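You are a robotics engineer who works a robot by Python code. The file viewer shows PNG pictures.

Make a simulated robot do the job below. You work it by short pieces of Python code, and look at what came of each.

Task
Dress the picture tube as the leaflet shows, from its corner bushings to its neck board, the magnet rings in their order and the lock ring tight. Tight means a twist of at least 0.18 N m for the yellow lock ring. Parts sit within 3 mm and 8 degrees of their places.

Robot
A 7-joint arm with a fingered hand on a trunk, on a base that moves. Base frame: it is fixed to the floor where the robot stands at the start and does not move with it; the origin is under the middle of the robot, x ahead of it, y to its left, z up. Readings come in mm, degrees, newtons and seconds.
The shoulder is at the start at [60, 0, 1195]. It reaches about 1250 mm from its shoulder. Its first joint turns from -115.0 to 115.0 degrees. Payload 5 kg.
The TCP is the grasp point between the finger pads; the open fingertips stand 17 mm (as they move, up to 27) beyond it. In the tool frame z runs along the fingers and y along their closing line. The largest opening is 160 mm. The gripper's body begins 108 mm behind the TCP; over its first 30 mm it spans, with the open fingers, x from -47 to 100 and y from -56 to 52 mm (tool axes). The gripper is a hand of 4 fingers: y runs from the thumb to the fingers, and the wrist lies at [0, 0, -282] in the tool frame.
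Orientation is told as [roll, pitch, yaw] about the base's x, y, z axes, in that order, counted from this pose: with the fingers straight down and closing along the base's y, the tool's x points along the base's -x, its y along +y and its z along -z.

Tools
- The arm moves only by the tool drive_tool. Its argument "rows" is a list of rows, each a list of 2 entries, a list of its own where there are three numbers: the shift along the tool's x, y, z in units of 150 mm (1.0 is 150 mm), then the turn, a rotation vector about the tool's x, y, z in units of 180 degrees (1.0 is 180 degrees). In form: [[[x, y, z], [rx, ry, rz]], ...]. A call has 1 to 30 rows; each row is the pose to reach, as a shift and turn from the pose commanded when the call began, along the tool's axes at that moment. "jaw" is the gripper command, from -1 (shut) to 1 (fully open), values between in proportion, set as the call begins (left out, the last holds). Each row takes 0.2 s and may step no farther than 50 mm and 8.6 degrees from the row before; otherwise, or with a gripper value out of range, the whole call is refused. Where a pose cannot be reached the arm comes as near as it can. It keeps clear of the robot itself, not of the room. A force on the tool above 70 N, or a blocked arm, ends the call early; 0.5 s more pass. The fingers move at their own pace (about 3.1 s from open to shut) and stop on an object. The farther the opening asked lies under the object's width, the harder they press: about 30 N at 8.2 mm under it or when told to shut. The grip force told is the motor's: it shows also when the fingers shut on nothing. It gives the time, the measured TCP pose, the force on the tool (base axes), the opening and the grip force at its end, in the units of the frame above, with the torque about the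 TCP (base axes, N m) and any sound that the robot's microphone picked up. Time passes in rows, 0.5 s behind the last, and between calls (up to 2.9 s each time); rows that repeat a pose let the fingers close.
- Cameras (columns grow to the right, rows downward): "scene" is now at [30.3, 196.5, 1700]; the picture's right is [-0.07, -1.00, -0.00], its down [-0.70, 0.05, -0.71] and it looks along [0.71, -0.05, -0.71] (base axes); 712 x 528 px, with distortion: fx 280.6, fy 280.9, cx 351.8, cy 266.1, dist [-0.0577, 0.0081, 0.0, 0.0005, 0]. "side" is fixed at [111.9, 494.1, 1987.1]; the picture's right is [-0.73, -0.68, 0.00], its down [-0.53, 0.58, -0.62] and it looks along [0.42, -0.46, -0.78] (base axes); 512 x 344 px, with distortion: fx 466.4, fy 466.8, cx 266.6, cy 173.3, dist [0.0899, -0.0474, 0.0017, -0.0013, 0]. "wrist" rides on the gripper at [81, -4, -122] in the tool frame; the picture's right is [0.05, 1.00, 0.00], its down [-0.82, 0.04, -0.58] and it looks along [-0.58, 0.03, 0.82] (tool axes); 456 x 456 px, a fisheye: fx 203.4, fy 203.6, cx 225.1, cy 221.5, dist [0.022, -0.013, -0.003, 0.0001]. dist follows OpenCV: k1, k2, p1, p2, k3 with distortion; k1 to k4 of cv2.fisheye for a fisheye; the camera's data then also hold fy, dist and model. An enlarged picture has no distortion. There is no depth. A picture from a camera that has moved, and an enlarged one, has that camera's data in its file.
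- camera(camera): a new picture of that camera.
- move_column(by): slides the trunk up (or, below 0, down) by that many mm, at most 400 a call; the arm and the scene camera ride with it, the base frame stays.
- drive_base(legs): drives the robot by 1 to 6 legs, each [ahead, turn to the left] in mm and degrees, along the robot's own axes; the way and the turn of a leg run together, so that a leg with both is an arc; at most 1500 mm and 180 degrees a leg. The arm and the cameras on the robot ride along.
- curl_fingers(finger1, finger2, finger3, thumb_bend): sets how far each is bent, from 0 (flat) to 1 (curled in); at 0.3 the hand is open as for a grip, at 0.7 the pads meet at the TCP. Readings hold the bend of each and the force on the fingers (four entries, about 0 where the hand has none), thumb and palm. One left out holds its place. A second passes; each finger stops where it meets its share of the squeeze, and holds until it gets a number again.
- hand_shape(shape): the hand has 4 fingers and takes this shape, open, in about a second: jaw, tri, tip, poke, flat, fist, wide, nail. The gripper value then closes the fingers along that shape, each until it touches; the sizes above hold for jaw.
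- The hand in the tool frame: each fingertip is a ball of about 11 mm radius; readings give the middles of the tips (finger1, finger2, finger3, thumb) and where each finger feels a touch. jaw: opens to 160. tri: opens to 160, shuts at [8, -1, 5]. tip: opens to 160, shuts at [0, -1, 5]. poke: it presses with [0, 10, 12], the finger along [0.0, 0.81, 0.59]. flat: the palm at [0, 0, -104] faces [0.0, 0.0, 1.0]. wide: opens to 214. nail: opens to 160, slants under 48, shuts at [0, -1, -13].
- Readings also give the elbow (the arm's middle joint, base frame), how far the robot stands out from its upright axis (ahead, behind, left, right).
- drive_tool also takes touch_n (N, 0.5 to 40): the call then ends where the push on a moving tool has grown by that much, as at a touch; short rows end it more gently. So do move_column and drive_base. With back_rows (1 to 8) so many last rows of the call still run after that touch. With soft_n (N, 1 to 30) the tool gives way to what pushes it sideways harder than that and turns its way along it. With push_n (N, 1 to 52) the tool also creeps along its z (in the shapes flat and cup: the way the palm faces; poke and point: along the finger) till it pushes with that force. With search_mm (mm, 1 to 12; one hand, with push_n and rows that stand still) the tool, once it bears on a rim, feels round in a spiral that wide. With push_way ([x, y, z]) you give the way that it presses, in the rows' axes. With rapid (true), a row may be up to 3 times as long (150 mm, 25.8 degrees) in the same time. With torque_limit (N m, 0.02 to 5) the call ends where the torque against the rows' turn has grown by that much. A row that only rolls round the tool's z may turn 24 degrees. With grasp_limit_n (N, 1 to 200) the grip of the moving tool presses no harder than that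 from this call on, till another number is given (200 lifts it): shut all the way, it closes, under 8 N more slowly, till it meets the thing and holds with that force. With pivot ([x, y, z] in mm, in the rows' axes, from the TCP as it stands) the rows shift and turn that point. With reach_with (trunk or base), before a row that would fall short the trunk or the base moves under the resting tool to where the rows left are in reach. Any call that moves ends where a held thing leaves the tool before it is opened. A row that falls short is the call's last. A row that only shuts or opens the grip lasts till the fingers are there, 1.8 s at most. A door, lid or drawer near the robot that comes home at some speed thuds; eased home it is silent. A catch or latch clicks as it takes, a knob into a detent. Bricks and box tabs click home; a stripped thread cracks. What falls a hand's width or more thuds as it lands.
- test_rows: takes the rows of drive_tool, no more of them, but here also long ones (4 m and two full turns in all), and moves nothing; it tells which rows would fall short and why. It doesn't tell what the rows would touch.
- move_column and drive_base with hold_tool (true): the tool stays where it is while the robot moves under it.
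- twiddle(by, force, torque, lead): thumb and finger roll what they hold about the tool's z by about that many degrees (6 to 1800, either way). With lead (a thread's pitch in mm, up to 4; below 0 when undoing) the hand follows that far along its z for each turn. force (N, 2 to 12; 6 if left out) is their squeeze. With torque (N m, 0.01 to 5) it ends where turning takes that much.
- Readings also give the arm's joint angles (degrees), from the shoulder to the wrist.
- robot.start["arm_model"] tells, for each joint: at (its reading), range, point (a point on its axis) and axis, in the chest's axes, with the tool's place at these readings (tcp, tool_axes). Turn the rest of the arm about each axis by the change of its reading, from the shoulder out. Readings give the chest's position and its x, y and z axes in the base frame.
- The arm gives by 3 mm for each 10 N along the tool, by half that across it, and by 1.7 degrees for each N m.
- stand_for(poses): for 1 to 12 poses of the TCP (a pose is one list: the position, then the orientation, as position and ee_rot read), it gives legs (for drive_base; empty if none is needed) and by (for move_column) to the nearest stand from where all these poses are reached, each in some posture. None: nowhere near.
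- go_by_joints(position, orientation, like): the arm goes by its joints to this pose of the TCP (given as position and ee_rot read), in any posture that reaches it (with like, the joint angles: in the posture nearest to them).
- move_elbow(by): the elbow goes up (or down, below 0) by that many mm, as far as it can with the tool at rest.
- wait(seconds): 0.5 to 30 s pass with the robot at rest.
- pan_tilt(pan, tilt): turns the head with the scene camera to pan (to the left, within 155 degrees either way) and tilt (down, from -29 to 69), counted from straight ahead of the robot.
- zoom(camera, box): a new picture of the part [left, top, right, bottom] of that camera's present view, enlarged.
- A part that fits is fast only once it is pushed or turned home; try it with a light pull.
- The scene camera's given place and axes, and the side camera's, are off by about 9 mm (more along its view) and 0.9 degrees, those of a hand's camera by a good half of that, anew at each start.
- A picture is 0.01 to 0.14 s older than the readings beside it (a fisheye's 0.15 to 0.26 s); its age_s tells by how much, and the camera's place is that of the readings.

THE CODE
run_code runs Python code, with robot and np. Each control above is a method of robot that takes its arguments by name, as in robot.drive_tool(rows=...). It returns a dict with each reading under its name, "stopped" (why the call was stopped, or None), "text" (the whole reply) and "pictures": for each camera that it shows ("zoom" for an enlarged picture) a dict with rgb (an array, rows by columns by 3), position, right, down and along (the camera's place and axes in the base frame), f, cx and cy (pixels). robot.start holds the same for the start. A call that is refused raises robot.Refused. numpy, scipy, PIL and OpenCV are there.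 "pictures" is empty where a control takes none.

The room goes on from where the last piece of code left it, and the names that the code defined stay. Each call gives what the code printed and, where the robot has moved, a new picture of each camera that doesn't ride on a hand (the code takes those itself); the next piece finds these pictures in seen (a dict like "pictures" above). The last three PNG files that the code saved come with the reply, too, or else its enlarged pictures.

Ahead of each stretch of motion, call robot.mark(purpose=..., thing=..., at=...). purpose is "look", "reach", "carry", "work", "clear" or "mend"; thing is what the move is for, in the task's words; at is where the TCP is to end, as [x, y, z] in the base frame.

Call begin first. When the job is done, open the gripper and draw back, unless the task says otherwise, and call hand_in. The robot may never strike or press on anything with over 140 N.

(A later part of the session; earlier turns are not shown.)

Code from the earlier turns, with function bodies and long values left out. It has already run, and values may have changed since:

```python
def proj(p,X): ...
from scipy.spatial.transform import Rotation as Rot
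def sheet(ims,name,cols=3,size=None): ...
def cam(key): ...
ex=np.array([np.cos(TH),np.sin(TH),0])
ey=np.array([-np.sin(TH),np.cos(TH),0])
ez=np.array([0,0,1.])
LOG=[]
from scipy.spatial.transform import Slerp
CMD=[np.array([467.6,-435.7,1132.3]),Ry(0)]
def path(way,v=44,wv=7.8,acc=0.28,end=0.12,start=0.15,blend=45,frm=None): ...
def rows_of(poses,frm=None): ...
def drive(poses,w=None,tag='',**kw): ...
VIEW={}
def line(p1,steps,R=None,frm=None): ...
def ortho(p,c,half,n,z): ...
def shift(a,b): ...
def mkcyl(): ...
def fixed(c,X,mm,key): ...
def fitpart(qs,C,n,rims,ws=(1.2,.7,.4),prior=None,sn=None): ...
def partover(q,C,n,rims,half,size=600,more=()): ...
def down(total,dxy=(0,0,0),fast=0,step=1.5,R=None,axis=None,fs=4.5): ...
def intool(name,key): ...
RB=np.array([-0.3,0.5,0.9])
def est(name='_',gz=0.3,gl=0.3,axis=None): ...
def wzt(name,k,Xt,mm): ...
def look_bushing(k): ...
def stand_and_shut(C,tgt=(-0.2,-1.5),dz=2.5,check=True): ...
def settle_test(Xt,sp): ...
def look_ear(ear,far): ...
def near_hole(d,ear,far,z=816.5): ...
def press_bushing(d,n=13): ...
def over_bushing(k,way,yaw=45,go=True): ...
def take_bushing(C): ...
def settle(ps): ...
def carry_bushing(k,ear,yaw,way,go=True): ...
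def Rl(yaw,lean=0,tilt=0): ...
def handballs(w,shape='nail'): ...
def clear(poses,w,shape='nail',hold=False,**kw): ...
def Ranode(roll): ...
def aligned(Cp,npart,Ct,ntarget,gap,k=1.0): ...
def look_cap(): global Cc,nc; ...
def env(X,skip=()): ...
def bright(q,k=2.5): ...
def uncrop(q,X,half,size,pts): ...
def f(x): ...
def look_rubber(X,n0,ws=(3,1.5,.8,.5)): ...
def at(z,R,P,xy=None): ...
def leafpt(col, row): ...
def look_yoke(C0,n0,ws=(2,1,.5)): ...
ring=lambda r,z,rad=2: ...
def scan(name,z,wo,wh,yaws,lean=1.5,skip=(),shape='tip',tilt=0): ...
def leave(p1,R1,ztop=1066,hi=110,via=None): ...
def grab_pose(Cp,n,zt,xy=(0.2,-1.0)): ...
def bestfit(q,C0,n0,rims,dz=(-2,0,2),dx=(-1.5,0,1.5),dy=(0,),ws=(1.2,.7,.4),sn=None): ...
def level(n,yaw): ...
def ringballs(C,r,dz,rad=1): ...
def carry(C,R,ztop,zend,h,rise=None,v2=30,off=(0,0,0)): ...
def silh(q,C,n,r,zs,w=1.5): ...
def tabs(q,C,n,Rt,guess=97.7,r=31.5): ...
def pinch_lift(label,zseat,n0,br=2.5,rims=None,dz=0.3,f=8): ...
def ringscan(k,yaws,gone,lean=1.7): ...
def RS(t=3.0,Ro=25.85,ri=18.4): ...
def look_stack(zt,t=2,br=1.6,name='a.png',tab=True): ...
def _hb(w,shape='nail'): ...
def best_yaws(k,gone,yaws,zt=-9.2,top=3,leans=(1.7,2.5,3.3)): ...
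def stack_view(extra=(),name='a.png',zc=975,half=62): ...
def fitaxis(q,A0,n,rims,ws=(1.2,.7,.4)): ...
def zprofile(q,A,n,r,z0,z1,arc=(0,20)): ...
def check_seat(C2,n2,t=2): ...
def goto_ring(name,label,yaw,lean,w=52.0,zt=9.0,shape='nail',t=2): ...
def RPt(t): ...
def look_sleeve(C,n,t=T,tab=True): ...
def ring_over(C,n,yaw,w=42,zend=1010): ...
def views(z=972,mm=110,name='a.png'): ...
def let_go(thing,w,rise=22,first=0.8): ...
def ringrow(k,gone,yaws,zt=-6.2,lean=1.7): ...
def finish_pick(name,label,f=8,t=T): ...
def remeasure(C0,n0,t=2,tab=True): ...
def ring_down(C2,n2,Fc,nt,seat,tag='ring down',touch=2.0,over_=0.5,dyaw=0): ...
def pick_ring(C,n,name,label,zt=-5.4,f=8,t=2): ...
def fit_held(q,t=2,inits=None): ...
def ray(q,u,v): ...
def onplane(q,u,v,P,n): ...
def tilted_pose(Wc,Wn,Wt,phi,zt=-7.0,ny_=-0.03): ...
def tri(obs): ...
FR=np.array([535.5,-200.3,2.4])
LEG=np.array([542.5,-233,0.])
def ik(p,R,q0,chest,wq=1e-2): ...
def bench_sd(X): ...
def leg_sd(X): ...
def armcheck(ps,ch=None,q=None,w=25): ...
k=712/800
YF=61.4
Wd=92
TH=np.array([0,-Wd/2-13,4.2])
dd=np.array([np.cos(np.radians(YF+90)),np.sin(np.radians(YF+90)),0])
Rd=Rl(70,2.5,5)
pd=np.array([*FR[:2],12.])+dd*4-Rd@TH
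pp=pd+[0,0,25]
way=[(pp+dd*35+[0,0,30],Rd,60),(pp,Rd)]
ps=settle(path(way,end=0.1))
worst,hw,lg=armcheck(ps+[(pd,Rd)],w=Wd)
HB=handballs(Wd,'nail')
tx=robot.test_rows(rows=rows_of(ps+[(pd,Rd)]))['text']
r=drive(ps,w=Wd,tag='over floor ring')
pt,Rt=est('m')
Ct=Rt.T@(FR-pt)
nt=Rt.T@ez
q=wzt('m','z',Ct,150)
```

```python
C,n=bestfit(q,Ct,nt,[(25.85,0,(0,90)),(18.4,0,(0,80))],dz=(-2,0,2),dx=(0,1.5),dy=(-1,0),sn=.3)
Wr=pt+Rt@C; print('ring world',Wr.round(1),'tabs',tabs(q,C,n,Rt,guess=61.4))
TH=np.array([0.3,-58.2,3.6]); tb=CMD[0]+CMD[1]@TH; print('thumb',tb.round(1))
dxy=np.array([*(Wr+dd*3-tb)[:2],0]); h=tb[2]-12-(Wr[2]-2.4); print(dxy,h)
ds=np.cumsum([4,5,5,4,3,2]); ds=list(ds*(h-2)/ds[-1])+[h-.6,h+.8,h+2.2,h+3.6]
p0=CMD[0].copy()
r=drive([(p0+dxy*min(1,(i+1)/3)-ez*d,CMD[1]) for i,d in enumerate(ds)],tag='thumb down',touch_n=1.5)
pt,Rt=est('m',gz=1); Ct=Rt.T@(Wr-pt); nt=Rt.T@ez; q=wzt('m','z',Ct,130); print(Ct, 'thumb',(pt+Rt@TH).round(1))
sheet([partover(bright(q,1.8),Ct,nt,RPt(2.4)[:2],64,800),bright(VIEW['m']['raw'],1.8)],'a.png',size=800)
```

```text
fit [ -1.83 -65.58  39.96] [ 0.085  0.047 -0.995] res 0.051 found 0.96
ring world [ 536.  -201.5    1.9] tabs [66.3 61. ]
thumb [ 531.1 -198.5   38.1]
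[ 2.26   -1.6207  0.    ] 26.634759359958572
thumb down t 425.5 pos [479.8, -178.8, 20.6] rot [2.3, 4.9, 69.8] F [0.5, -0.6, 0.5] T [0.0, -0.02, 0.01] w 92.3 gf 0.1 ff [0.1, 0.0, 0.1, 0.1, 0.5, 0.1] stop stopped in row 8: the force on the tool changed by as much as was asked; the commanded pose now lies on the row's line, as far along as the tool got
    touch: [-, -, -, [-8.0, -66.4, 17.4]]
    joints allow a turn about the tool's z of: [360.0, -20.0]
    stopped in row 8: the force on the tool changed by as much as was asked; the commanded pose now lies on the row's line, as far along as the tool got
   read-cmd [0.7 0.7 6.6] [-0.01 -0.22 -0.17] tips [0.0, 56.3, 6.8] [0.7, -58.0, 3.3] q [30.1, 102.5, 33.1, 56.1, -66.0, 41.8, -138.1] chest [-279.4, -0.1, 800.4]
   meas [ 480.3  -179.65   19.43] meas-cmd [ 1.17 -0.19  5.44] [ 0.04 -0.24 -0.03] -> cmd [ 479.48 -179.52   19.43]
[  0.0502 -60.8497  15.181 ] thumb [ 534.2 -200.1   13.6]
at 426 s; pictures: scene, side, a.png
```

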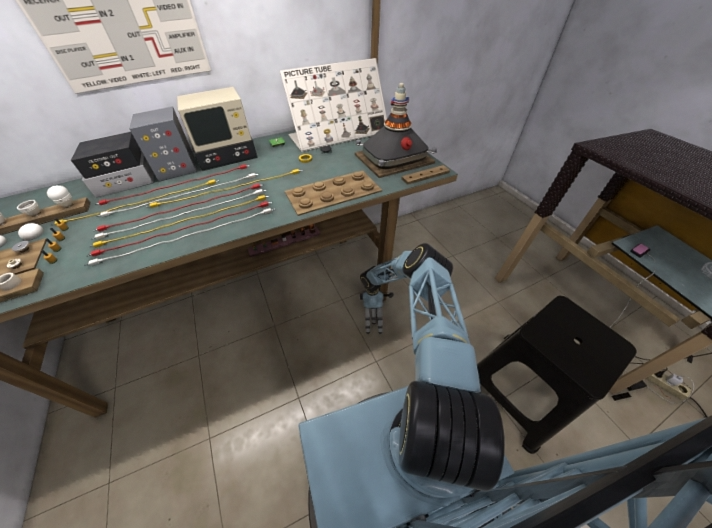

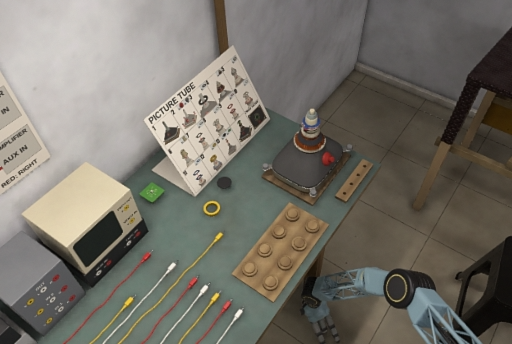

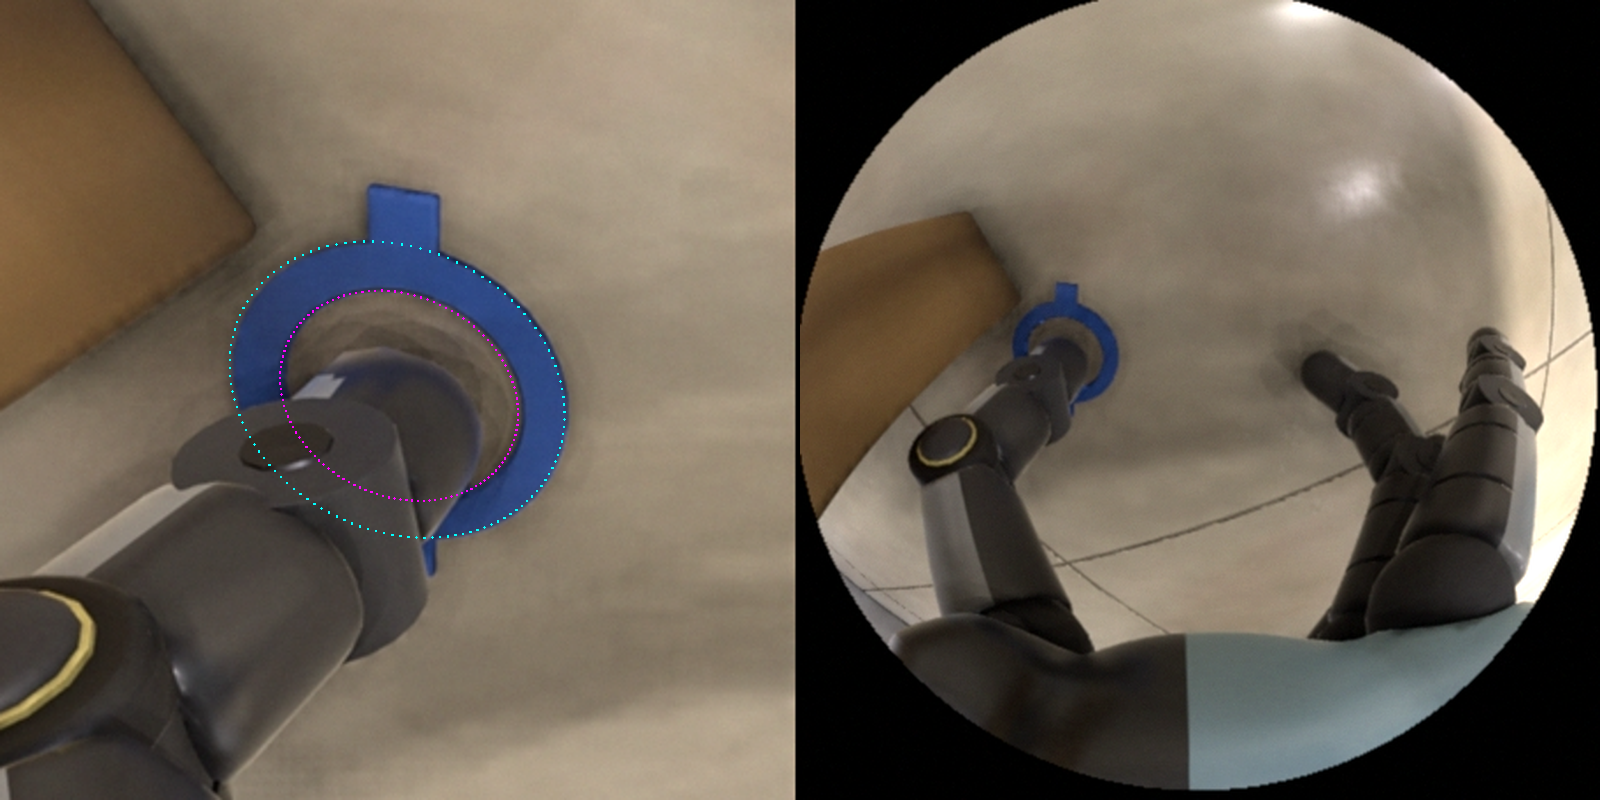

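```python
NL=np.array([0,-66.4,17.4]); n0=CMD[0]+CMD[1]@NL; print(n0)
R1=Rl(YF+2,2.5,0); sl=Slerp([0,1],Rot.from_matrix([CMD[1],R1]))
st=np.array([5,10,12,13,13,13,12,9,5,2,.3]); s=np.cumsum(st)/st.sum(); L=94
ps=[]
for a in s:
    f=np.clip((a-.15)/.6,0,1); R=sl(f).as_matrix(); ps.append((n0+dd*L*a-ez*(0.3+0.7*f)-R@NL,R))
armcheck(ps,w=Wd)
r=drive(ps,tag='slide ring')
pt,Rt=est('m'); Wr2=Wr+dd*72; Ct=Rt.T@(Wr2-pt); nt=Rt.T@ez; q=wzt('m','z',Ct,130); print(Ct)
sheet([partover(bright(q,1.8),Ct,nt,RPt(2.4)[:2],64,800),bright(VIEW['m']['raw'],1.8)],'a.png',size=800)
```

```text
[ 540.5088 -203.6172   -0.7397]
q [  32.   97.   27.   75.  -71.   29. -119.] elbow [ 209. -241.  703.] arm axis-bench 243 hand-bench 373 hand-leg 14.4
slide ring t 428.3 pos [398.5, -129.9, 20.1] rot [2.4, 0.1, 63.5] F [0.4, -0.4, 0.8] T [-0.03, -0.03, 0.0] w 92.9 gf 0.1 ff [0.0, 0.0, 0.0, 0.0, 0.6, 0.0] stop None
    touch: [-, -, -, [1.2, -55.0, 15.7]]
    joints allow a turn about the tool's z of: [360.0, -10.0]
   read-cmd [-0.8 -0.6  1.6] [-0.13 -0.04  0.1 ] tips [0.0, 56.3, 6.8] [0.8, -58.5, 4.0] q [29.4, 95.7, 23.5, 75.0, -65.8, 26.1, -120.8] chest [-278.0, 0.1, 802.5]
   meas [ 397.86 -130.42   19.3 ] meas-cmd [-1.48 -1.16  0.76] [-0.16 -0.01  0.15] -> cmd [ 398.9  -129.61   18.77]
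[  0.05   -83.7412  13.5842]
at 428 s; pictures: scene, side, a.png
```

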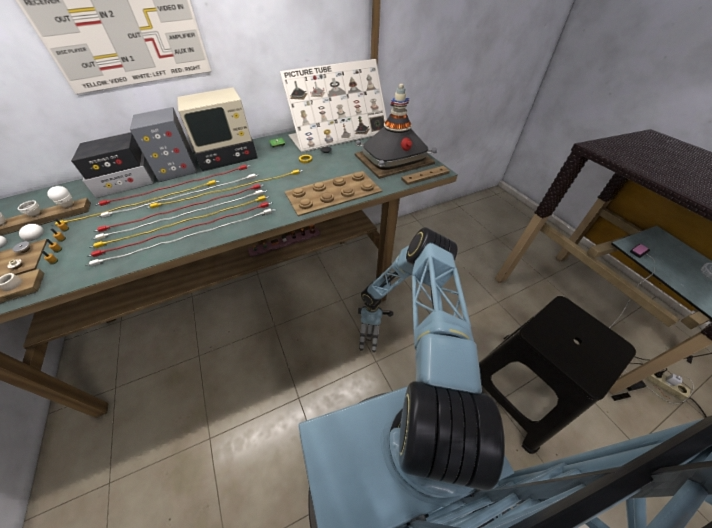

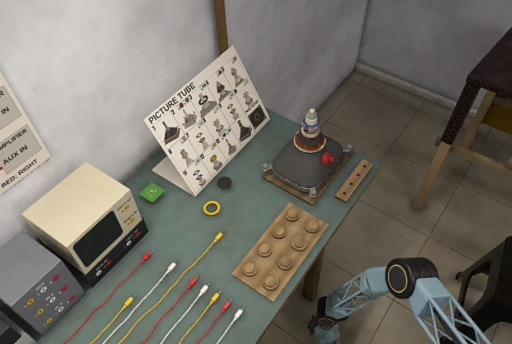

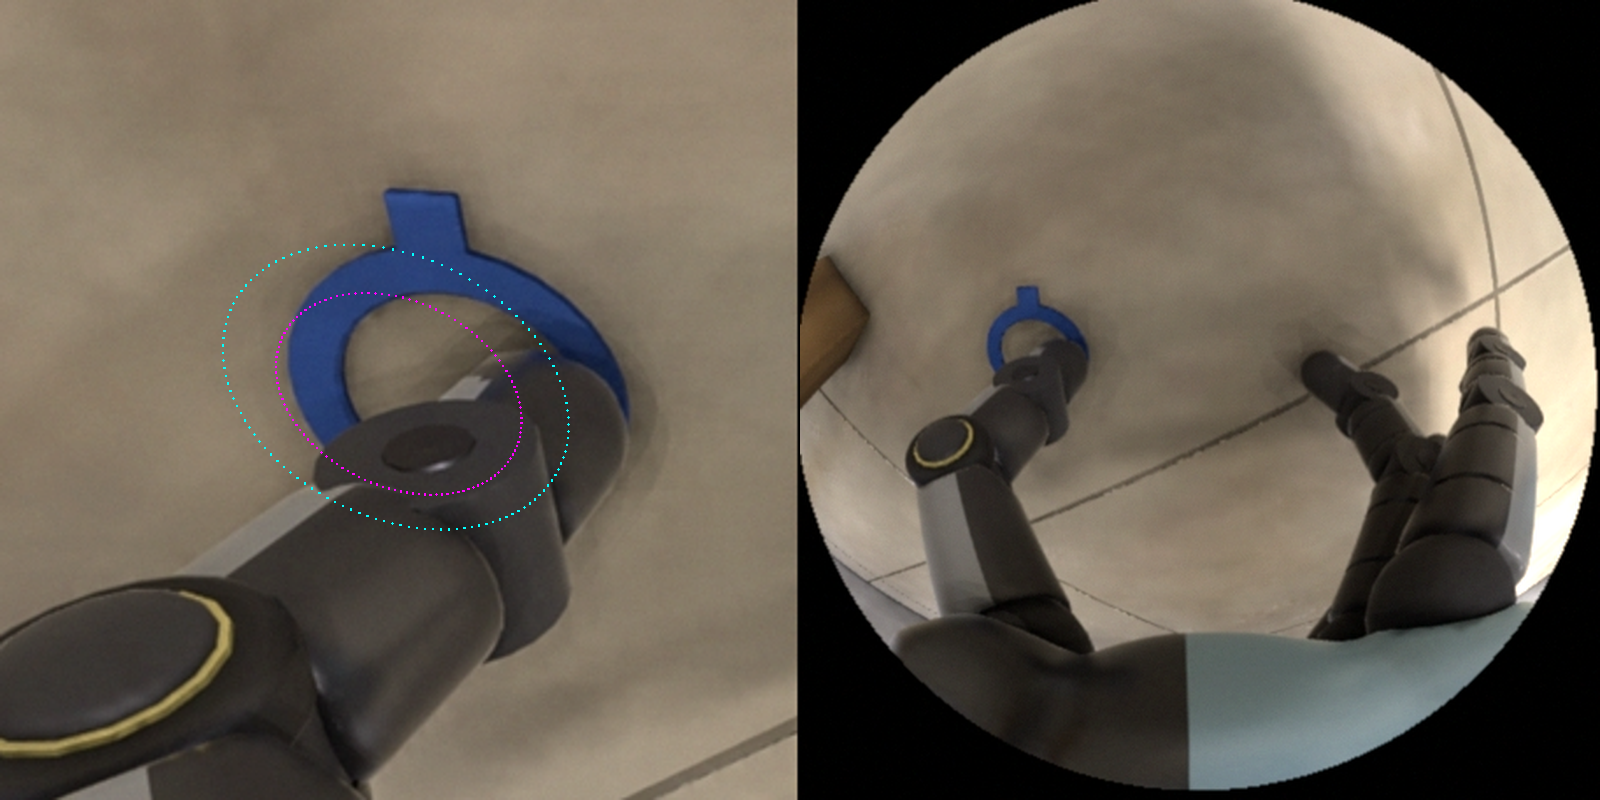

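```python
C,n=bestfit(q,Ct+[0,11,0],nt,[(25.85,0,(0,80)),(18.4,0,(0,60))],dz=(-1,0,1),dx=(-1,1),dy=(-2,0,2),sn=.3)
Wr=pt+Rt@C; print('ring world',Wr.round(1),'tabs',tabs(q,C,n,Rt,guess=61.4))
k=q['rgb'].shape[0]
im=partover(bright(q,1.8),C,n,RPt(2.4)[:2],48,1000); im.save('a.png')
u,v=proj(q,C); h=48*q['f']/((C-q['position'])@q['along']); print(u,v,h,q['rgb'].shape)
```

```text
fit [ -0.24 -74.18  14.71] [ 0.003  0.043 -0.999] res 0.049 found 0.81
ring world [ 464.3 -162.5    1.2] tabs [71.5 61.9]
321.34510726023643 248.41966256322922 119.87752617499042 (456, 456, 3)
at 428 s; pictures: a.png
```

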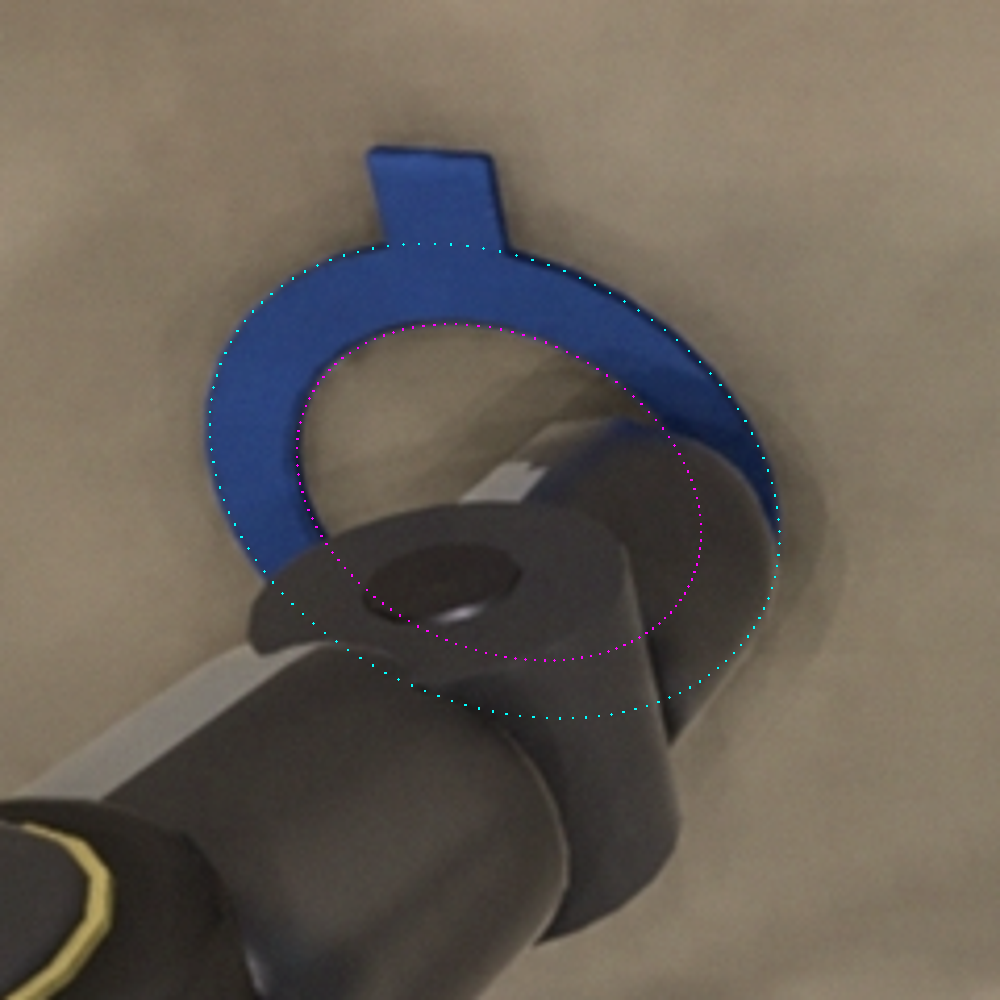

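```python
x0,y0=int(u-h),int(v-h); sc=1000/(int(2*h)+1)
cs=[onplane(q,x0+a/sc-.5,y0+b/sc-.5,C,n) for a,b in ((367,153),(490,158),(386,243),(506,251))]
for c in cs: d=Rt@(c-C); print(d.round(1),np.hypot(*d[:2]).round(1),np.degrees(np.arctan2(d[1],d[0])).round(1))
print(np.linalg.norm(cs[0]-cs[1]),np.linalg.norm(cs[2]-cs[3]))
for t,l in LOG:
    if l.get('shape')=='nail' and 'touch' in l: print(t,l['grip_width'],l['fingertips'][1],l['fingertips'][3],l['touch'])
```

```text
10.6], None, [-0.9, -9.5, -10.9]]
stand 29.1 [0.0, 24.9, -13.2] [-0.3, -27.2, -13.1] [None, [-0.3, 18.1, -1.9], None, [0.4, -26.7, -1.9]]
shut 14.3 [-0.7, 16.1, -12.2] [0.0, -21.2, -13.4] [None, [0.2, 7.9, -12.5], None, [0.2, -13.6, -9.0]]
over earNL 13.6 [-0.7, 16.1, -12.2] [0.0, -21.2, -13.4] [None, [-0.1, 7.2, -11.7], None, [0.0, -10.9, -11.6]]
mouth 12.3 [0.0, 15.1, -12.1] [0.0, -20.3, -14.1] [None, [0.1, 7.1, -11.8], None, [-0.2, -10.3, -11.5]]
press 12.8 [0.0, 15.1, -12.1] [-0.6, -19.6, -15.2] [None, [-0.4, 8.1, -10.7], None, [-0.3, -9.4, -12.5]]
press 13.5 [-0.2, 14.2, -13.2] [-0.6, -19.6, -15.2] [None, [0.2, 7.2, -10.1], None, [0.3, -10.4, -12.8]]
stand 28.6 [-0.5, 24.2, -11.0] [0.1, -27.1, -14.1] [None, [0.3, 18.7, -1.6], None, None]
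shut 15.7 [0.3, 16.2, -12.8] [-0.1, -20.7, -15.5] [None, [-0.1, 9.6, -10.3], None, [-0.2, -13.9, -9.0]]
over earFL 13.2 [-0.6, 15.8, -12.4] [-0.8, -21.3, -13.7] [None, [0.1, 7.5, -11.6], None, [0.7, -10.8, -10.9]]
mouth 11.9 [0.0, 14.8, -11.8] [0.2, -19.4, -14.2] [None, [-0.2, 7.4, -11.2], None, [-0.5, -10.5, -11.0]]
press 14.4 [0.7, 15.7, -13.8] [0.7, -20.2, -14.4] [None, [0.0, 8.4, -10.4], None, [0.1, -10.0, -12.7]]
shut 14.1 [-0.3, 19.5, -10.5] [0.6, -17.1, -13.7] [None, [0.2, 11.7, -11.6], None, [-1.5, -6.1, -4.9]]
at anode 13.1 [-0.4, 17.5, -12.7] [0.6, -17.1, -13.7] [None, [0.2, 9.6, -12.1], None, [-1.6, -7.0, -13.6]]
near 13.1 [-0.4, 17.5, -12.7] [0.6, -17.1, -13.7] [None, [-0.2, 9.8, -11.4], None, [-1.2, -6.6, -12.4]]
mouth 12.2 [-0.4, 17.5, -12.7] [0.6, -17.1, -13.7] [None, [0.4, 9.6, -11.4], None, [-1.0, -7.3, -11.0]]
press 14.2 [0.3, 17.6, -12.9] [0.3, -16.2, -15.5] [None, [-0.5, 11.5, -10.7], None, [1.3, -5.5, -7.8]]
stand 25.2 [-0.2, 23.1, -11.8] [0.2, -25.3, -14.3] [None, [-0.4, 19.9, -0.8], None, [0.6, -25.5, -2.3]]
shut 10.3 [0.0, 13.2, -13.3] [0.0, -19.4, -15.1] [None, [-0.7, 5.8, -9.9], None, [0.3, -12.9, -6.5]]
lift 6.6 [0.1, 13.7, -11.9] [0.3, -17.7, -13.5] [None, [-3.9, 4.9, -3.4], None, [-1.9, -8.9, -4.2]]
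to edge 5.9 [0.0, 13.9, -10.5] [0.3, -17.7, -13.5] [None, [-4.3, 4.3, -2.0], None, [-1.7, -8.4, -3.0]]
stand 102.0 [-0.2, 61.9, 5.6] [0.1, -64.3, 3.8] [None, [-1.7, 65.3, 18.6], None, [-3.2, -72.1, 17.5]]
shut 86.3 [0.3, 52.9, 5.7] [-0.2, -57.0, 4.4] [None, [-1.3, 50.2, 12.9], None, [-0.7, -48.0, 7.7]]
lift 99.4 [0.5, 52.4, 5.8] [-0.5, -56.1, 3.8] [None, [0.1, 44.0, 6.5], None, [-0.1, -45.0, 5.2]]
over neck 99.5 [0.5, 52.4, 5.8] [-0.5, -56.1, 3.8] [None, [-0.7, 42.1, 6.8], None, [0.2, -44.6, 5.1]]
thread 99.5 [0.5, 52.4, 5.8] [-0.5, -56.1, 3.8] [None, [-0.4, 43.0, 7.4], None, [-0.4, -44.3, 5.8]]
seat 99.4 [0.5, 52.4, 5.8] [-0.5, -56.1, 3.8] [None, [0.1, 44.5, 6.9], None, [-0.4, -45.1, 4.7]]
down to clamp 48.7 [0.1, 35.2, -11.0] [0.6, -36.6, -14.1] [None, None, None, [0.0, -37.5, -2.7]]
pinch clamp 36.5 [0.5, 28.0, -12.0] [0.5, -32.2, -13.8] [[29.6, 112.2, 5.4], [0.0, 20.1, -10.9], [-30.3, 109.7, 4.4], [-1.0, -20.7, -12.2]]
lift 36.2 [0.5, 28.0, -12.0] [0.5, -32.2, -13.8] [None, [0.7, 20.5, -10.5], None, [0.4, -21.4, -12.1]]
clamp over collar 36.2 [0.5, 28.0, -12.0] [0.5, -32.2, -13.8] [None, [-0.2, 19.6, -10.9], None, [-0.5, -20.9, -11.6]]
clamp down 36.5 [0.5, 28.0, -12.0] [0.0, -30.9, -14.0] [None, [0.6, 19.8, -11.0], None, [-1.0, -20.4, -13.1]]
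down to ring 54.9 [-0.1, 37.3, -6.2] [-0.5, -40.3, -9.5] [None, None, None, [0.3, -36.4, 5.6]]
narrow, sink 51.5 [-0.6, 32.8, -7.6] [-0.3, -36.9, -12.2] [None, [0.3, 23.6, -7.1], None, [0.8, -25.4, -9.5]]
pinch 50.3 [0.5, 32.4, -9.5] [-0.2, -35.3, -12.3] [None, [-0.7, 25.0, -8.4], None, [0.8, -24.6, -11.1]]
lift 50.0 [0.5, 32.4, -9.5] [-0.1, -36.2, -11.9] [None, [-0.3, 25.2, -8.4], None, [1.2, -25.1, -12.4]]
wait 50.0 [0.5, 32.4, -9.5] [-0.1, -36.2, -11.9] [None, [0.4, 24.8, -7.7], None, [0.6, -24.7, -11.7]]
ring over sleeve 46.8 [0.1, 32.7, -11.9] [-0.1, -36.2, -11.9] [None, [0.2, 25.1, -9.9], None, [0.2, -25.2, -12.3]]
ring down 43.0 [-0.3, 33.9, -11.0] [0.0, -35.6, -14.5] [None, [0.4, 24.4, -10.9], None, [0.0, -25.6, -12.9]]
down to ring 53.1 [0.0, 37.4, -7.9] [0.1, -39.0, -10.4] [None, None, None, [-4.3, -32.7, 4.6]]
pinch 46.0 [1.0, 31.7, -12.0] [0.9, -36.7, -11.8] [None, [0.1, 25.4, -5.6], None, [-1.0, -25.7, -9.6]]
lift 40.9 [0.0, 30.9, -10.6] [0.4, -34.2, -13.4] [None, [1.1, 26.4, -2.4], None, [-0.8, -23.9, -11.5]]
ring over sleeve 40.2 [0.7, 31.0, -12.4] [0.0, -34.1, -13.7] [None, [0.6, 24.4, -2.9], None, [-1.0, -25.0, -11.2]]
ring down 40.5 [0.8, 30.1, -11.4] [0.0, -34.1, -13.7] [None, [1.3, 25.2, -3.0], None, [-1.5, -24.8, -10.5]]
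down to ring 51.5 [0.1, 35.9, -9.6] [0.1, -37.3, -10.3] [None, None, None, [-4.4, -31.8, 3.0]]
pinch 46.1 [-0.2, 32.3, -12.3] [0.6, -34.6, -12.8] [None, [0.9, 25.2, -7.8], None, [-0.1, -24.8, -12.3]]
lift 39.7 [-0.5, 30.7, -11.1] [0.2, -33.6, -13.4] [None, [0.5, 26.9, -2.2], None, [-0.1, -22.8, -11.6]]
wait 39.7 [-0.5, 30.7, -11.1] [0.2, -33.6, -13.4] [None, [0.5, 27.0, -2.1], None, [0.0, -24.0, -12.1]]
ring over sleeve 39.5 [-0.5, 30.7, -11.1] [0.2, -32.3, -14.0] [None, [0.2, 26.8, -2.8], None, [0.3, -22.4, -12.1]]
ring down 39.7 [-0.5, 30.7, -11.1] [0.1, -31.7, -15.9] [None, [-0.2, 27.1, -1.6], None, [-0.1, -23.0, -11.0]]
pinch 45.5 [-0.6, 31.8, -11.5] [1.0, -35.5, -11.3] [None, [-0.7, 25.0, -5.5], None, [1.5, -25.8, -6.8]]
lift 40.3 [0.5, 30.3, -11.0] [0.4, -34.4, -14.8] [None, [-0.9, 24.3, -2.1], None, [0.2, -24.6, -8.9]]
ring over sleeve 38.0 [0.5, 28.3, -11.9] [-0.6, -33.4, -13.8] [None, [-1.3, 21.6, -2.5], None, [-0.5, -25.0, -2.6]]
ring down 38.3 [0.5, 28.3, -11.9] [-0.6, -33.4, -13.8] [None, [0.5, 23.7, -1.9], None, [0.6, -23.8, -4.1]]
pinch 39.3 [-0.5, 29.2, -11.3] [0.6, -35.2, -14.8] [None, [5.5, 22.8, -1.2], None, [-0.1, -26.7, -4.0]]
lift 37.3 [-0.4, 28.5, -10.7] [0.6, -35.2, -14.8] [None, [3.9, 24.0, -1.6], None, [0.6, -26.9, -2.3]]
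wait 37.3 [-0.4, 28.5, -10.7] [0.6, -35.2, -14.8] [None, [4.3, 21.9, -0.8], None, [-0.8, -26.9, -2.7]]
ring over sleeve 37.3 [-0.4, 28.5, -10.7] [-0.2, -34.2, -13.7] [None, [4.0, 23.3, -1.3], None, [0.0, -27.3, -2.3]]
ring down 37.7 [-0.4, 28.5, -10.7] [0.3, -35.5, -14.5] [None, [3.7, 23.3, -0.8], None, [-0.4, -27.0, -3.3]]
pinch 45.7 [-0.3, 31.8, -11.9] [-0.5, -35.8, -13.5] [None, [1.0, 25.1, -3.4], None, [-1.2, -25.6, -5.9]]
lift 38.9 [-0.5, 29.6, -11.2] [0.4, -33.7, -14.4] [None, [1.9, 24.6, -1.1], None, [-1.5, -27.1, -3.2]]
ring over sleeve 38.8 [-0.5, 29.6, -11.2] [0.4, -33.7, -14.4] [None, [3.6, 24.4, -1.0], None, [-0.8, -27.4, -2.3]]
ring down 38.5 [-0.3, 29.1, -12.0] [0.4, -33.7, -14.4] [None, [3.1, 22.7, -1.9], None, [-0.7, -27.4, -2.9]]
pinch 45.0 [-0.2, 30.7, -12.3] [0.6, -36.0, -12.7] [None, [-0.6, 24.4, -4.5], None, [1.3, -25.4, -8.7]]
lift 38.2 [0.4, 29.5, -10.1] [0.0, -34.1, -14.1] [None, [-4.9, 25.5, 0.4], None, [0.2, -25.0, -9.7]]
down to ring 54.1 [0.1, 37.8, -7.6] [-0.1, -40.4, -9.3] [None, None, None, [8.3, -35.2, 4.8]]
centre 54.1 [0.1, 37.8, -7.6] [-0.1, -40.4, -9.3] [None, None, None, [8.0, -34.7, 5.1]]
pinch 44.6 [0.0, 30.4, -12.2] [0.2, -35.6, -12.4] [None, [0.3, 23.5, -5.9], None, [-0.8, -28.7, -1.8]]
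lift 43.7 [0.0, 30.4, -12.2] [-0.1, -34.4, -12.7] [None, [-0.7, 24.7, -3.3], None, [-2.0, -28.5, -2.8]]
wait 39.5 [-0.4, 29.7, -10.8] [-0.2, -35.0, -13.8] [None, [0.1, 25.0, -1.8], None, [-3.0, -27.0, -3.8]]
ring over sleeve 39.5 [-0.4, 29.7, -10.8] [-0.2, -35.0, -13.8] [None, [0.1, 24.6, -2.1], None, [-1.8, -26.3, -3.6]]
ring down 39.5 [-0.4, 29.7, -10.8] [-0.2, -35.0, -13.8] [None, [-0.2, 25.4, -2.7], None, [-2.1, -27.2, -3.9]]
pinch 44.6 [0.0, 28.5, -12.8] [0.1, -35.1, -13.9] [[22.6, 110.6, -3.5], [0.3, 23.6, -4.6], [-20.9, 109.7, -3.1], [1.4, -26.7, -3.5]]
lift 35.8 [0.0, 27.5, -11.0] [-0.2, -33.3, -14.3] [None, [-0.3, 20.1, -1.0], None, [0.4, -26.1, -3.1]]
wait 36.0 [0.0, 27.5, -11.0] [-0.2, -33.3, -14.3] [None, [-0.5, 20.7, -0.9], None, [-0.1, -25.7, -2.2]]
thumb down 92.3 [0.0, 56.3, 6.8] [0.7, -58.0, 3.3] [None, None, None, [-8.0, -66.4, 17.4]]
slide ring 92.9 [0.0, 56.3, 6.8] [0.8, -58.5, 4.0] [None, None, None, [1.2, -55.0, 15.7]]
at 428 s; pictures: none, as the robot has not moved
```

```python
for c in cs: d=Rt@(c-C); print(d.round(1),np.hypot(*d[:2]).round(1),np.degrees(np.arctan2(d[1],d[0])).round(1))
print(np.linalg.norm(cs[0]-cs[1]),np.linalg.norm(cs[2]-cs[3]))
for t,l in LOG:
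    if l.get('shape')=='nail' and t in('stand','shut','lift','to edge') and l['grip_width']<35: print(t,l['position'],l['ee_rot'],l['ft_force'],l['grip_width'],l['grip_force'],l['fingertips'][1],l['fingertips'][3],l.get('touch'))
```

```text
[-11.7 -31.7   0. ] 33.8 -110.3
[-20.6 -27.2   0. ] 34.1 -127.2
[ -7.8 -25.    0. ] 26.1 -107.3
[-16.6 -20.1   0. ] 26.0 -129.5
10.013272138230713 10.034699318114717
stand [542.4, -431.3, 775.5] [0.2, 0.0, 44.8] [1.1, 0.4, 0.3] 28.6 0.0 [0.1, 24.9, -12.6] [-0.2, -26.6, -13.5] None
stand [541.9, -431.2, 771.1] [0.1, 0.0, 44.8] [-0.6, -0.2, 3.7] 29.3 0.0 [0.1, 24.9, -12.6] [-0.2, -26.6, -13.5] [None, [-0.5, 18.7, -2.6], None, [0.3, -26.9, -1.8]]
shut [542.1, -431.5, 770.7] [0.1, 0.0, 44.8] [1.0, -0.4, 2.3] 15.2 5.0 [-0.2, 16.2, -13.1] [0.3, -20.8, -13.7] [None, [0.3, 7.6, -12.1], None, [0.1, -14.6, -7.8]]
stand [534.9, -390.0, 770.1] [0.2, 0.1, 45.0] [1.8, -0.1, 4.0] 28.5 0.1 [0.7, 25.2, -12.4] [-0.2, -25.7, -13.9] [None, [0.1, 17.6, -1.5], None, [1.1, -25.6, -1.9]]
shut [535.0, -386.7, 770.4] [0.2, 0.1, 44.9] [-0.4, 0.4, 2.8] 15.3 5.1 [0.4, 15.3, -12.6] [0.4, -20.4, -15.2] [None, [0.3, 8.0, -12.7], None, [0.0, -15.4, -7.4]]
stand [528.4, -342.4, 770.2] [0.1, 0.0, 44.8] [1.1, -0.1, 4.0] 29.1 0.0 [0.0, 24.9, -13.2] [-0.3, -27.2, -13.1] [None, [-0.3, 18.1, -1.9], None, [0.4, -26.7, -1.9]]
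shut [529.2, -342.5, 769.2] [0.1, 0.0, 44.8] [-0.3, -0.3, 2.3] 14.3 5.1 [-0.7, 16.1, -12.2] [0.0, -21.2, -13.4] [None, [0.2, 7.9, -12.5], None, [0.2, -13.6, -9.0]]
stand [522.1, -298.4, 770.6] [0.0, -0.2, 45.0] [-0.4, 0.7, 2.2] 28.6 0.1 [-0.5, 24.2, -11.0] [0.1, -27.1, -14.1] [None, [0.3, 18.7, -1.6], None, None]
shut [522.4, -298.6, 769.9] [-0.1, -0.2, 45.0] [0.3, -0.9, 2.6] 15.7 4.4 [0.3, 16.2, -12.8] [-0.1, -20.7, -15.5] [None, [-0.1, 9.6, -10.3], None, [-0.2, -13.9, -9.0]]
shut [851.9, -132.6, 768.6] [4.9, 0.1, 24.7] [-1.4, -0.2, 1.8] 14.1 6.9 [-0.3, 19.5, -10.5] [0.6, -17.1, -13.7] [None, [0.2, 11.7, -11.6], None, [-1.5, -6.1, -4.9]]
stand [680.4, 16.8, 758.1] [-0.1, -0.1, 18.2] [-0.4, 0.1, 4.1] 25.2 0.0 [-0.2, 23.1, -11.8] [0.2, -25.3, -14.3] [None, [-0.4, 19.9, -0.8], None, [0.6, -25.5, -2.3]]
shut [681.2, 17.9, 757.4] [0.0, 0.0, 18.2] [1.7, -1.1, 2.5] 10.3 7.1 [0.0, 13.2, -13.3] [0.0, -19.4, -15.1] [None, [-0.7, 5.8, -9.9], None, [0.3, -12.9, -6.5]]
lift [680.8, 18.0, 781.5] [0.0, 0.0, 18.2] [-0.1, -0.5, 0.0] 6.6 6.7 [0.1, 13.7, -11.9] [0.3, -17.7, -13.5] [None, [-3.9, 4.9, -3.4], None, [-1.9, -8.9, -4.2]]
to edge [646.1, 37.0, 777.8] [-0.2, 0.0, 0.1] [-0.1, -0.4, -0.7] 5.9 6.9 [0.0, 13.9, -10.5] [0.3, -17.7, -13.5] [None, [-4.3, 4.3, -2.0], None, [-1.7, -8.4, -3.0]]
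at 428 s; pictures: none, as the robot has not moved
```

```python
AZ=61.3; ut=np.array([np.cos(np.radians(AZ)),np.sin(np.radians(AZ)),0]); Rp=Rl(AZ,0,0)
pg=np.array([*Wr[:2],0.])+ut*32.4-Rp@np.array([0,-1.0,0]); pg[2]=Wr[2]-2.4-1.7; print(pg)
zs=[24,28.5,30,30,28,24,18,12,7.5,4.5,3.3,3.05,3.0]; ls=[0,.05,.2,.42,.64,.82,.94,.99,1,1,1,1,1]
p0=CMD[0].copy(); sl=Slerp([0,1],Rot.from_matrix([CMD[1],Rp]))
ps=[(np.array([*(p0+(pg-p0)*a)[:2],z]),sl(a).as_matrix()) for z,a in zip(zs,ls)]
armcheck(ps[5:],w=22)
robot.mark(purpose='mend',thing='second blue magnet ring: pinch it by a tab',at=pg.round().tolist())
r=drive(ps,w=21,tag='over tab')
pt,Rt=est('m'); Ct=Rt.T@(Wr-pt); nt=Rt.T@ez; q=wzt('m','z',Ct-[10,0,0],110); print(Ct)
RIM=[(25.85,0,(0,130)),(18.4,0,(0,179))]
C,n=bestfit(q,Ct,nt,RIM,dz=(-1,0,1),dx=(-1,1),dy=(-1,1),sn=.3); print('world',(pt+Rt@C).round(1),'tabs',tabs(q,C,n,Rt,guess=61.3,r=30))
partover(bright(q,1.8),C,n,RIM,54,1000).save('a.png')
```

```text
[ 478.9649 -133.6379   -2.9203]
q [  28.  102.   29.   59.  -62.   33. -128.] elbow [ 217. -203.  660.] arm axis-bench 226 hand-bench 367 hand-leg 49.4
over tab t 431.0 pos [478.2, -133.3, 4.2] rot [0.3, 0.0, 61.5] F [-0.5, 0.0, 0.2] T [-0.01, 0.0, 0.0] w 20.9 gf 0.1 ff [0.1, 0.0, 0.1, 0.0, 0.0, 0.0] stop None
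    joints allow a turn about the tool's z of: [360.0, -10.0]
   read-cmd [-0.8  0.3  1.2] [0.14 0.26 0.2 ] tips [0.1, 21.4, -11.7] [-0.5, -22.9, -13.8] q [27.5, 102.2, 29.2, 58.8, -60.7, 33.0, -129.2] chest [-278.0, 0.1, 802.5]
   meas [ 478.54 -134.35    2.32] meas-cmd [-0.42 -0.71 -0.68] [0.17 0.23 0.21] -> cmd [ 478.84 -133.85    2.79]
[31.8666 -0.9041  1.327 ]
fit [31.73 -0.85  2.  ] [-0.002  0.05  -0.999] res 0.073 found 0.87
world [ 464.3 -162.4    0.5] tabs [61.2 60.7]
at 431 s; pictures: scene, side, a.png
```

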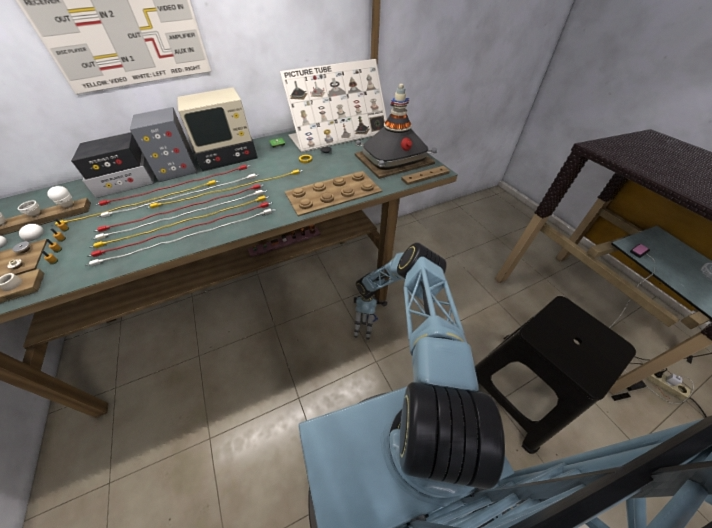

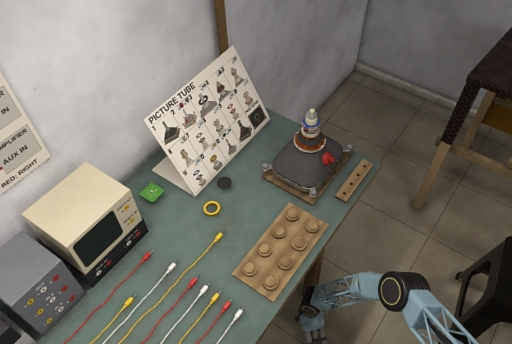

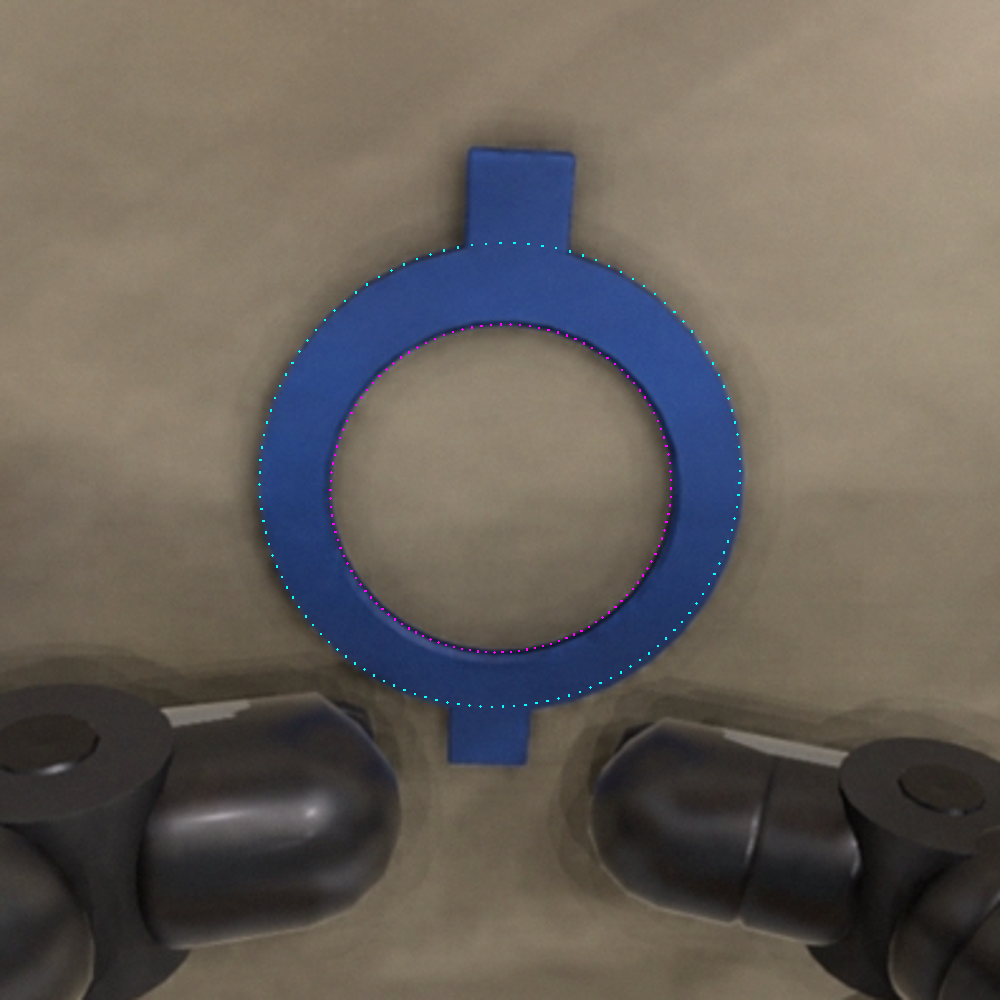

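```python
p=CMD[0]-CMD[1]@np.array([0.5,0,0])
r=drive([(p-[0,0,2.5],CMD[1]),(p-[0,0,4.5],CMD[1])]+[(p-[0,0,5.2],CMD[1])]*4,tag='stand',push_n=3)
assert not r['stopped'] and r['ft_force'][2]>1.2
CMD[0][2]=r['position'][2]-RB[2]
r=drive([(CMD[0].copy(),CMD[1])],tag='shut',jaw=-1,grasp_limit_n=5,push_n=3)
CMD[0][2]=r['position'][2]-RB[2]
r=drive(settle(line(CMD[0]+[0,0,26],[5,8,8,5])),tag='lift')
pt,Rt=est('m',gz=1); q=wzt('m','z',[22,-1,-4],110)
C,n=bestfit(q,[32.5,-1,-4.5],[0,0,-1],RIM,dz=(-2,0,2),dx=(-1,1),dy=(-1,1)); print('world',(pt+Rt@C).round(1),'tabs',tabs(q,C,n,Rt,guess=61.3,r=30))
partover(bright(q,1.8),C,n,RIM,54,1000).save('a.png')
```

```text
stand t 432.4 pos [479.7, -134.3, -2.2] rot [0.2, 0.0, 61.5] F [-1.5, 0.9, 3.8] T [-0.02, 0.01, 0.0] w 21.7 gf 0.1 ff [0.1, 2.0, 0.0, 0.0, 1.7, 0.0] stop None
    mean force: [-0.17, 0.12, 4.69]
    touch: [-, [0.7, 18.4, -2.6], -, [-0.5, -22.3, -1.8]]
    joints allow a turn about the tool's z of: [360.0, 0.0]
   read-cmd [ 0.6 -0.9  0.2] [0.06 0.13 0.16] tips [0.1, 21.4, -11.7] [-0.5, -22.9, -13.8] q [27.3, 103.0, 29.4, 57.6, -60.5, 33.2, -129.8] chest [-278.1, 0.2, 802.5]
shut t 433.1 pos [480.1, -134.5, -2.0] rot [0.2, -0.1, 61.5] F [0.4, -0.7, 2.9] T [0.0, -0.05, 0.04] w 12.3 gf 0.1 ff [0.0, 0.7, 0.1, 0.1, 2.1, 0.0] stop None
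    touch: [-, [0.3, 15.1, -1.1], -, [0.3, -18.8, -1.4]]
    joints allow a turn about the tool's z of: [360.0, 0.0]
   read-cmd [ 1.  -1.1  1.1] [0.15 0.08 0.16] tips [-0.7, 14.7, -11.3] [0.5, -19.4, -14.2] q [27.3, 103.0, 29.4, 57.6, -60.5, 33.2, -129.8] chest [-278.1, 0.2, 802.5]
lift t 434.7 pos [478.5, -132.9, 23.2] rot [0.2, 0.0, 61.5] F [0.7, -0.3, 0.9] T [0.01, -0.01, -0.01] w 0.8 gf 4.9 ff [0.0, 4.8, 0.0, 0.0, 5.0, 0.0] stop None
    touch: [-, [2.8, 2.4, -1.6], -, [2.6, -6.2, -1.0]]
    joints allow a turn about the tool's z of: [360.0, -10.0]
   read-cmd [-0.6  0.5  0.1] [0.06 0.13 0.16] tips [-0.7, 10.1, -12.7] [0.5, -16.6, -12.4] q [26.6, 98.6, 26.5, 62.5, -57.4, 31.4, -129.0] chest [-279.0, -0.8, 800.2]
   meas [ 478.86 -133.03   22.6 ] meas-cmd [-0.22  0.39 -0.5 ] [0.12 0.11 0.17] -> cmd [ 479.01 -133.3    22.6 ]
fit [33.01 -2.21 -2.67] [-0.043 -0.103 -0.994] res 0.058 found 0.88
world [ 465.1 -163.2   25.2] tabs [61.  61.2]
at 435 s; pictures: scene, side, a.png
```

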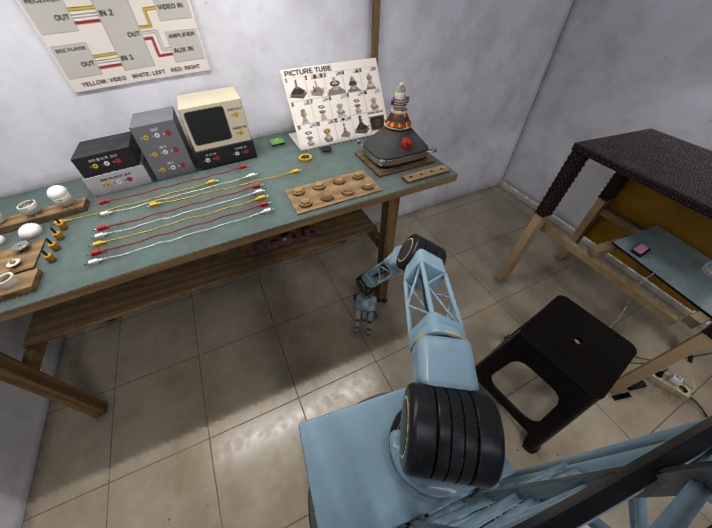

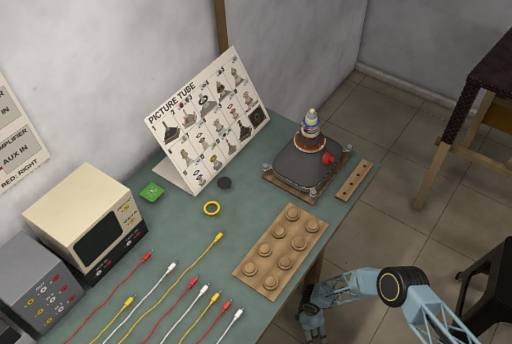

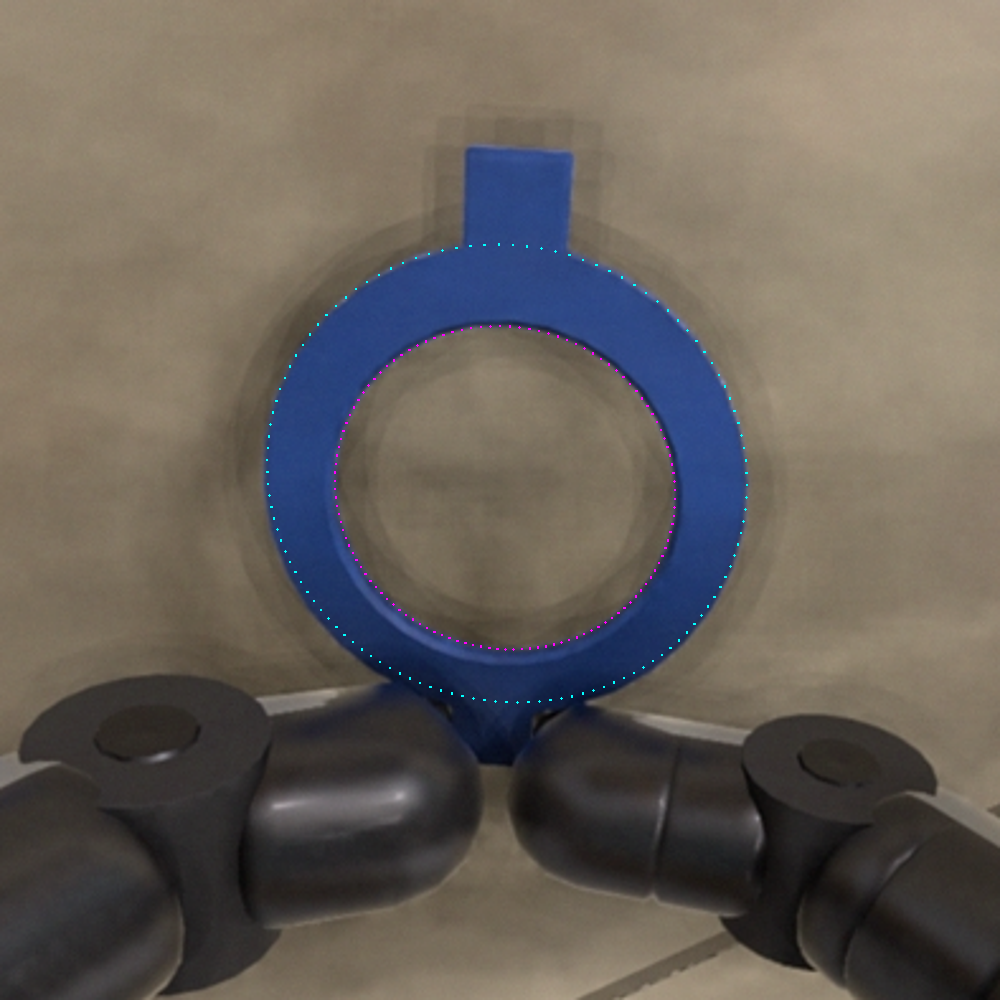

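```python
Ca,na=C.copy(),n.copy()
pt,Rt=est('m'); q=wzt('m','z',[22,-1,-4],110)
C,n=bestfit(q,Ca,na,RIM,dz=(-1,0,1),dx=(0,),dy=(0,)); print('change',(C-Ca).round(2),(n-na).round(3))
partover(bright(q,1.8),C,n,RIM,54,700).save('a.png')
q2=wzt('m','y',[4,-2,-3],34); bright(q2,3)['rgb'].shape; sheet([bright(q2,3)],'b.png',size=800)
```

```text
meas [ 478.86 -133.03   22.6 ] meas-cmd [-0.15  0.27  0.  ] [0.1  0.09 0.14] -> cmd [ 478.97 -133.22   22.6 ]
fit [32.89 -2.31 -3.39] [ 0.024 -0.087 -0.996] res 0.043 found 0.78
change [-0.11 -0.1  -0.72] [ 0.068  0.016 -0.002]
at 435 s; pictures: a.png, b.png
```

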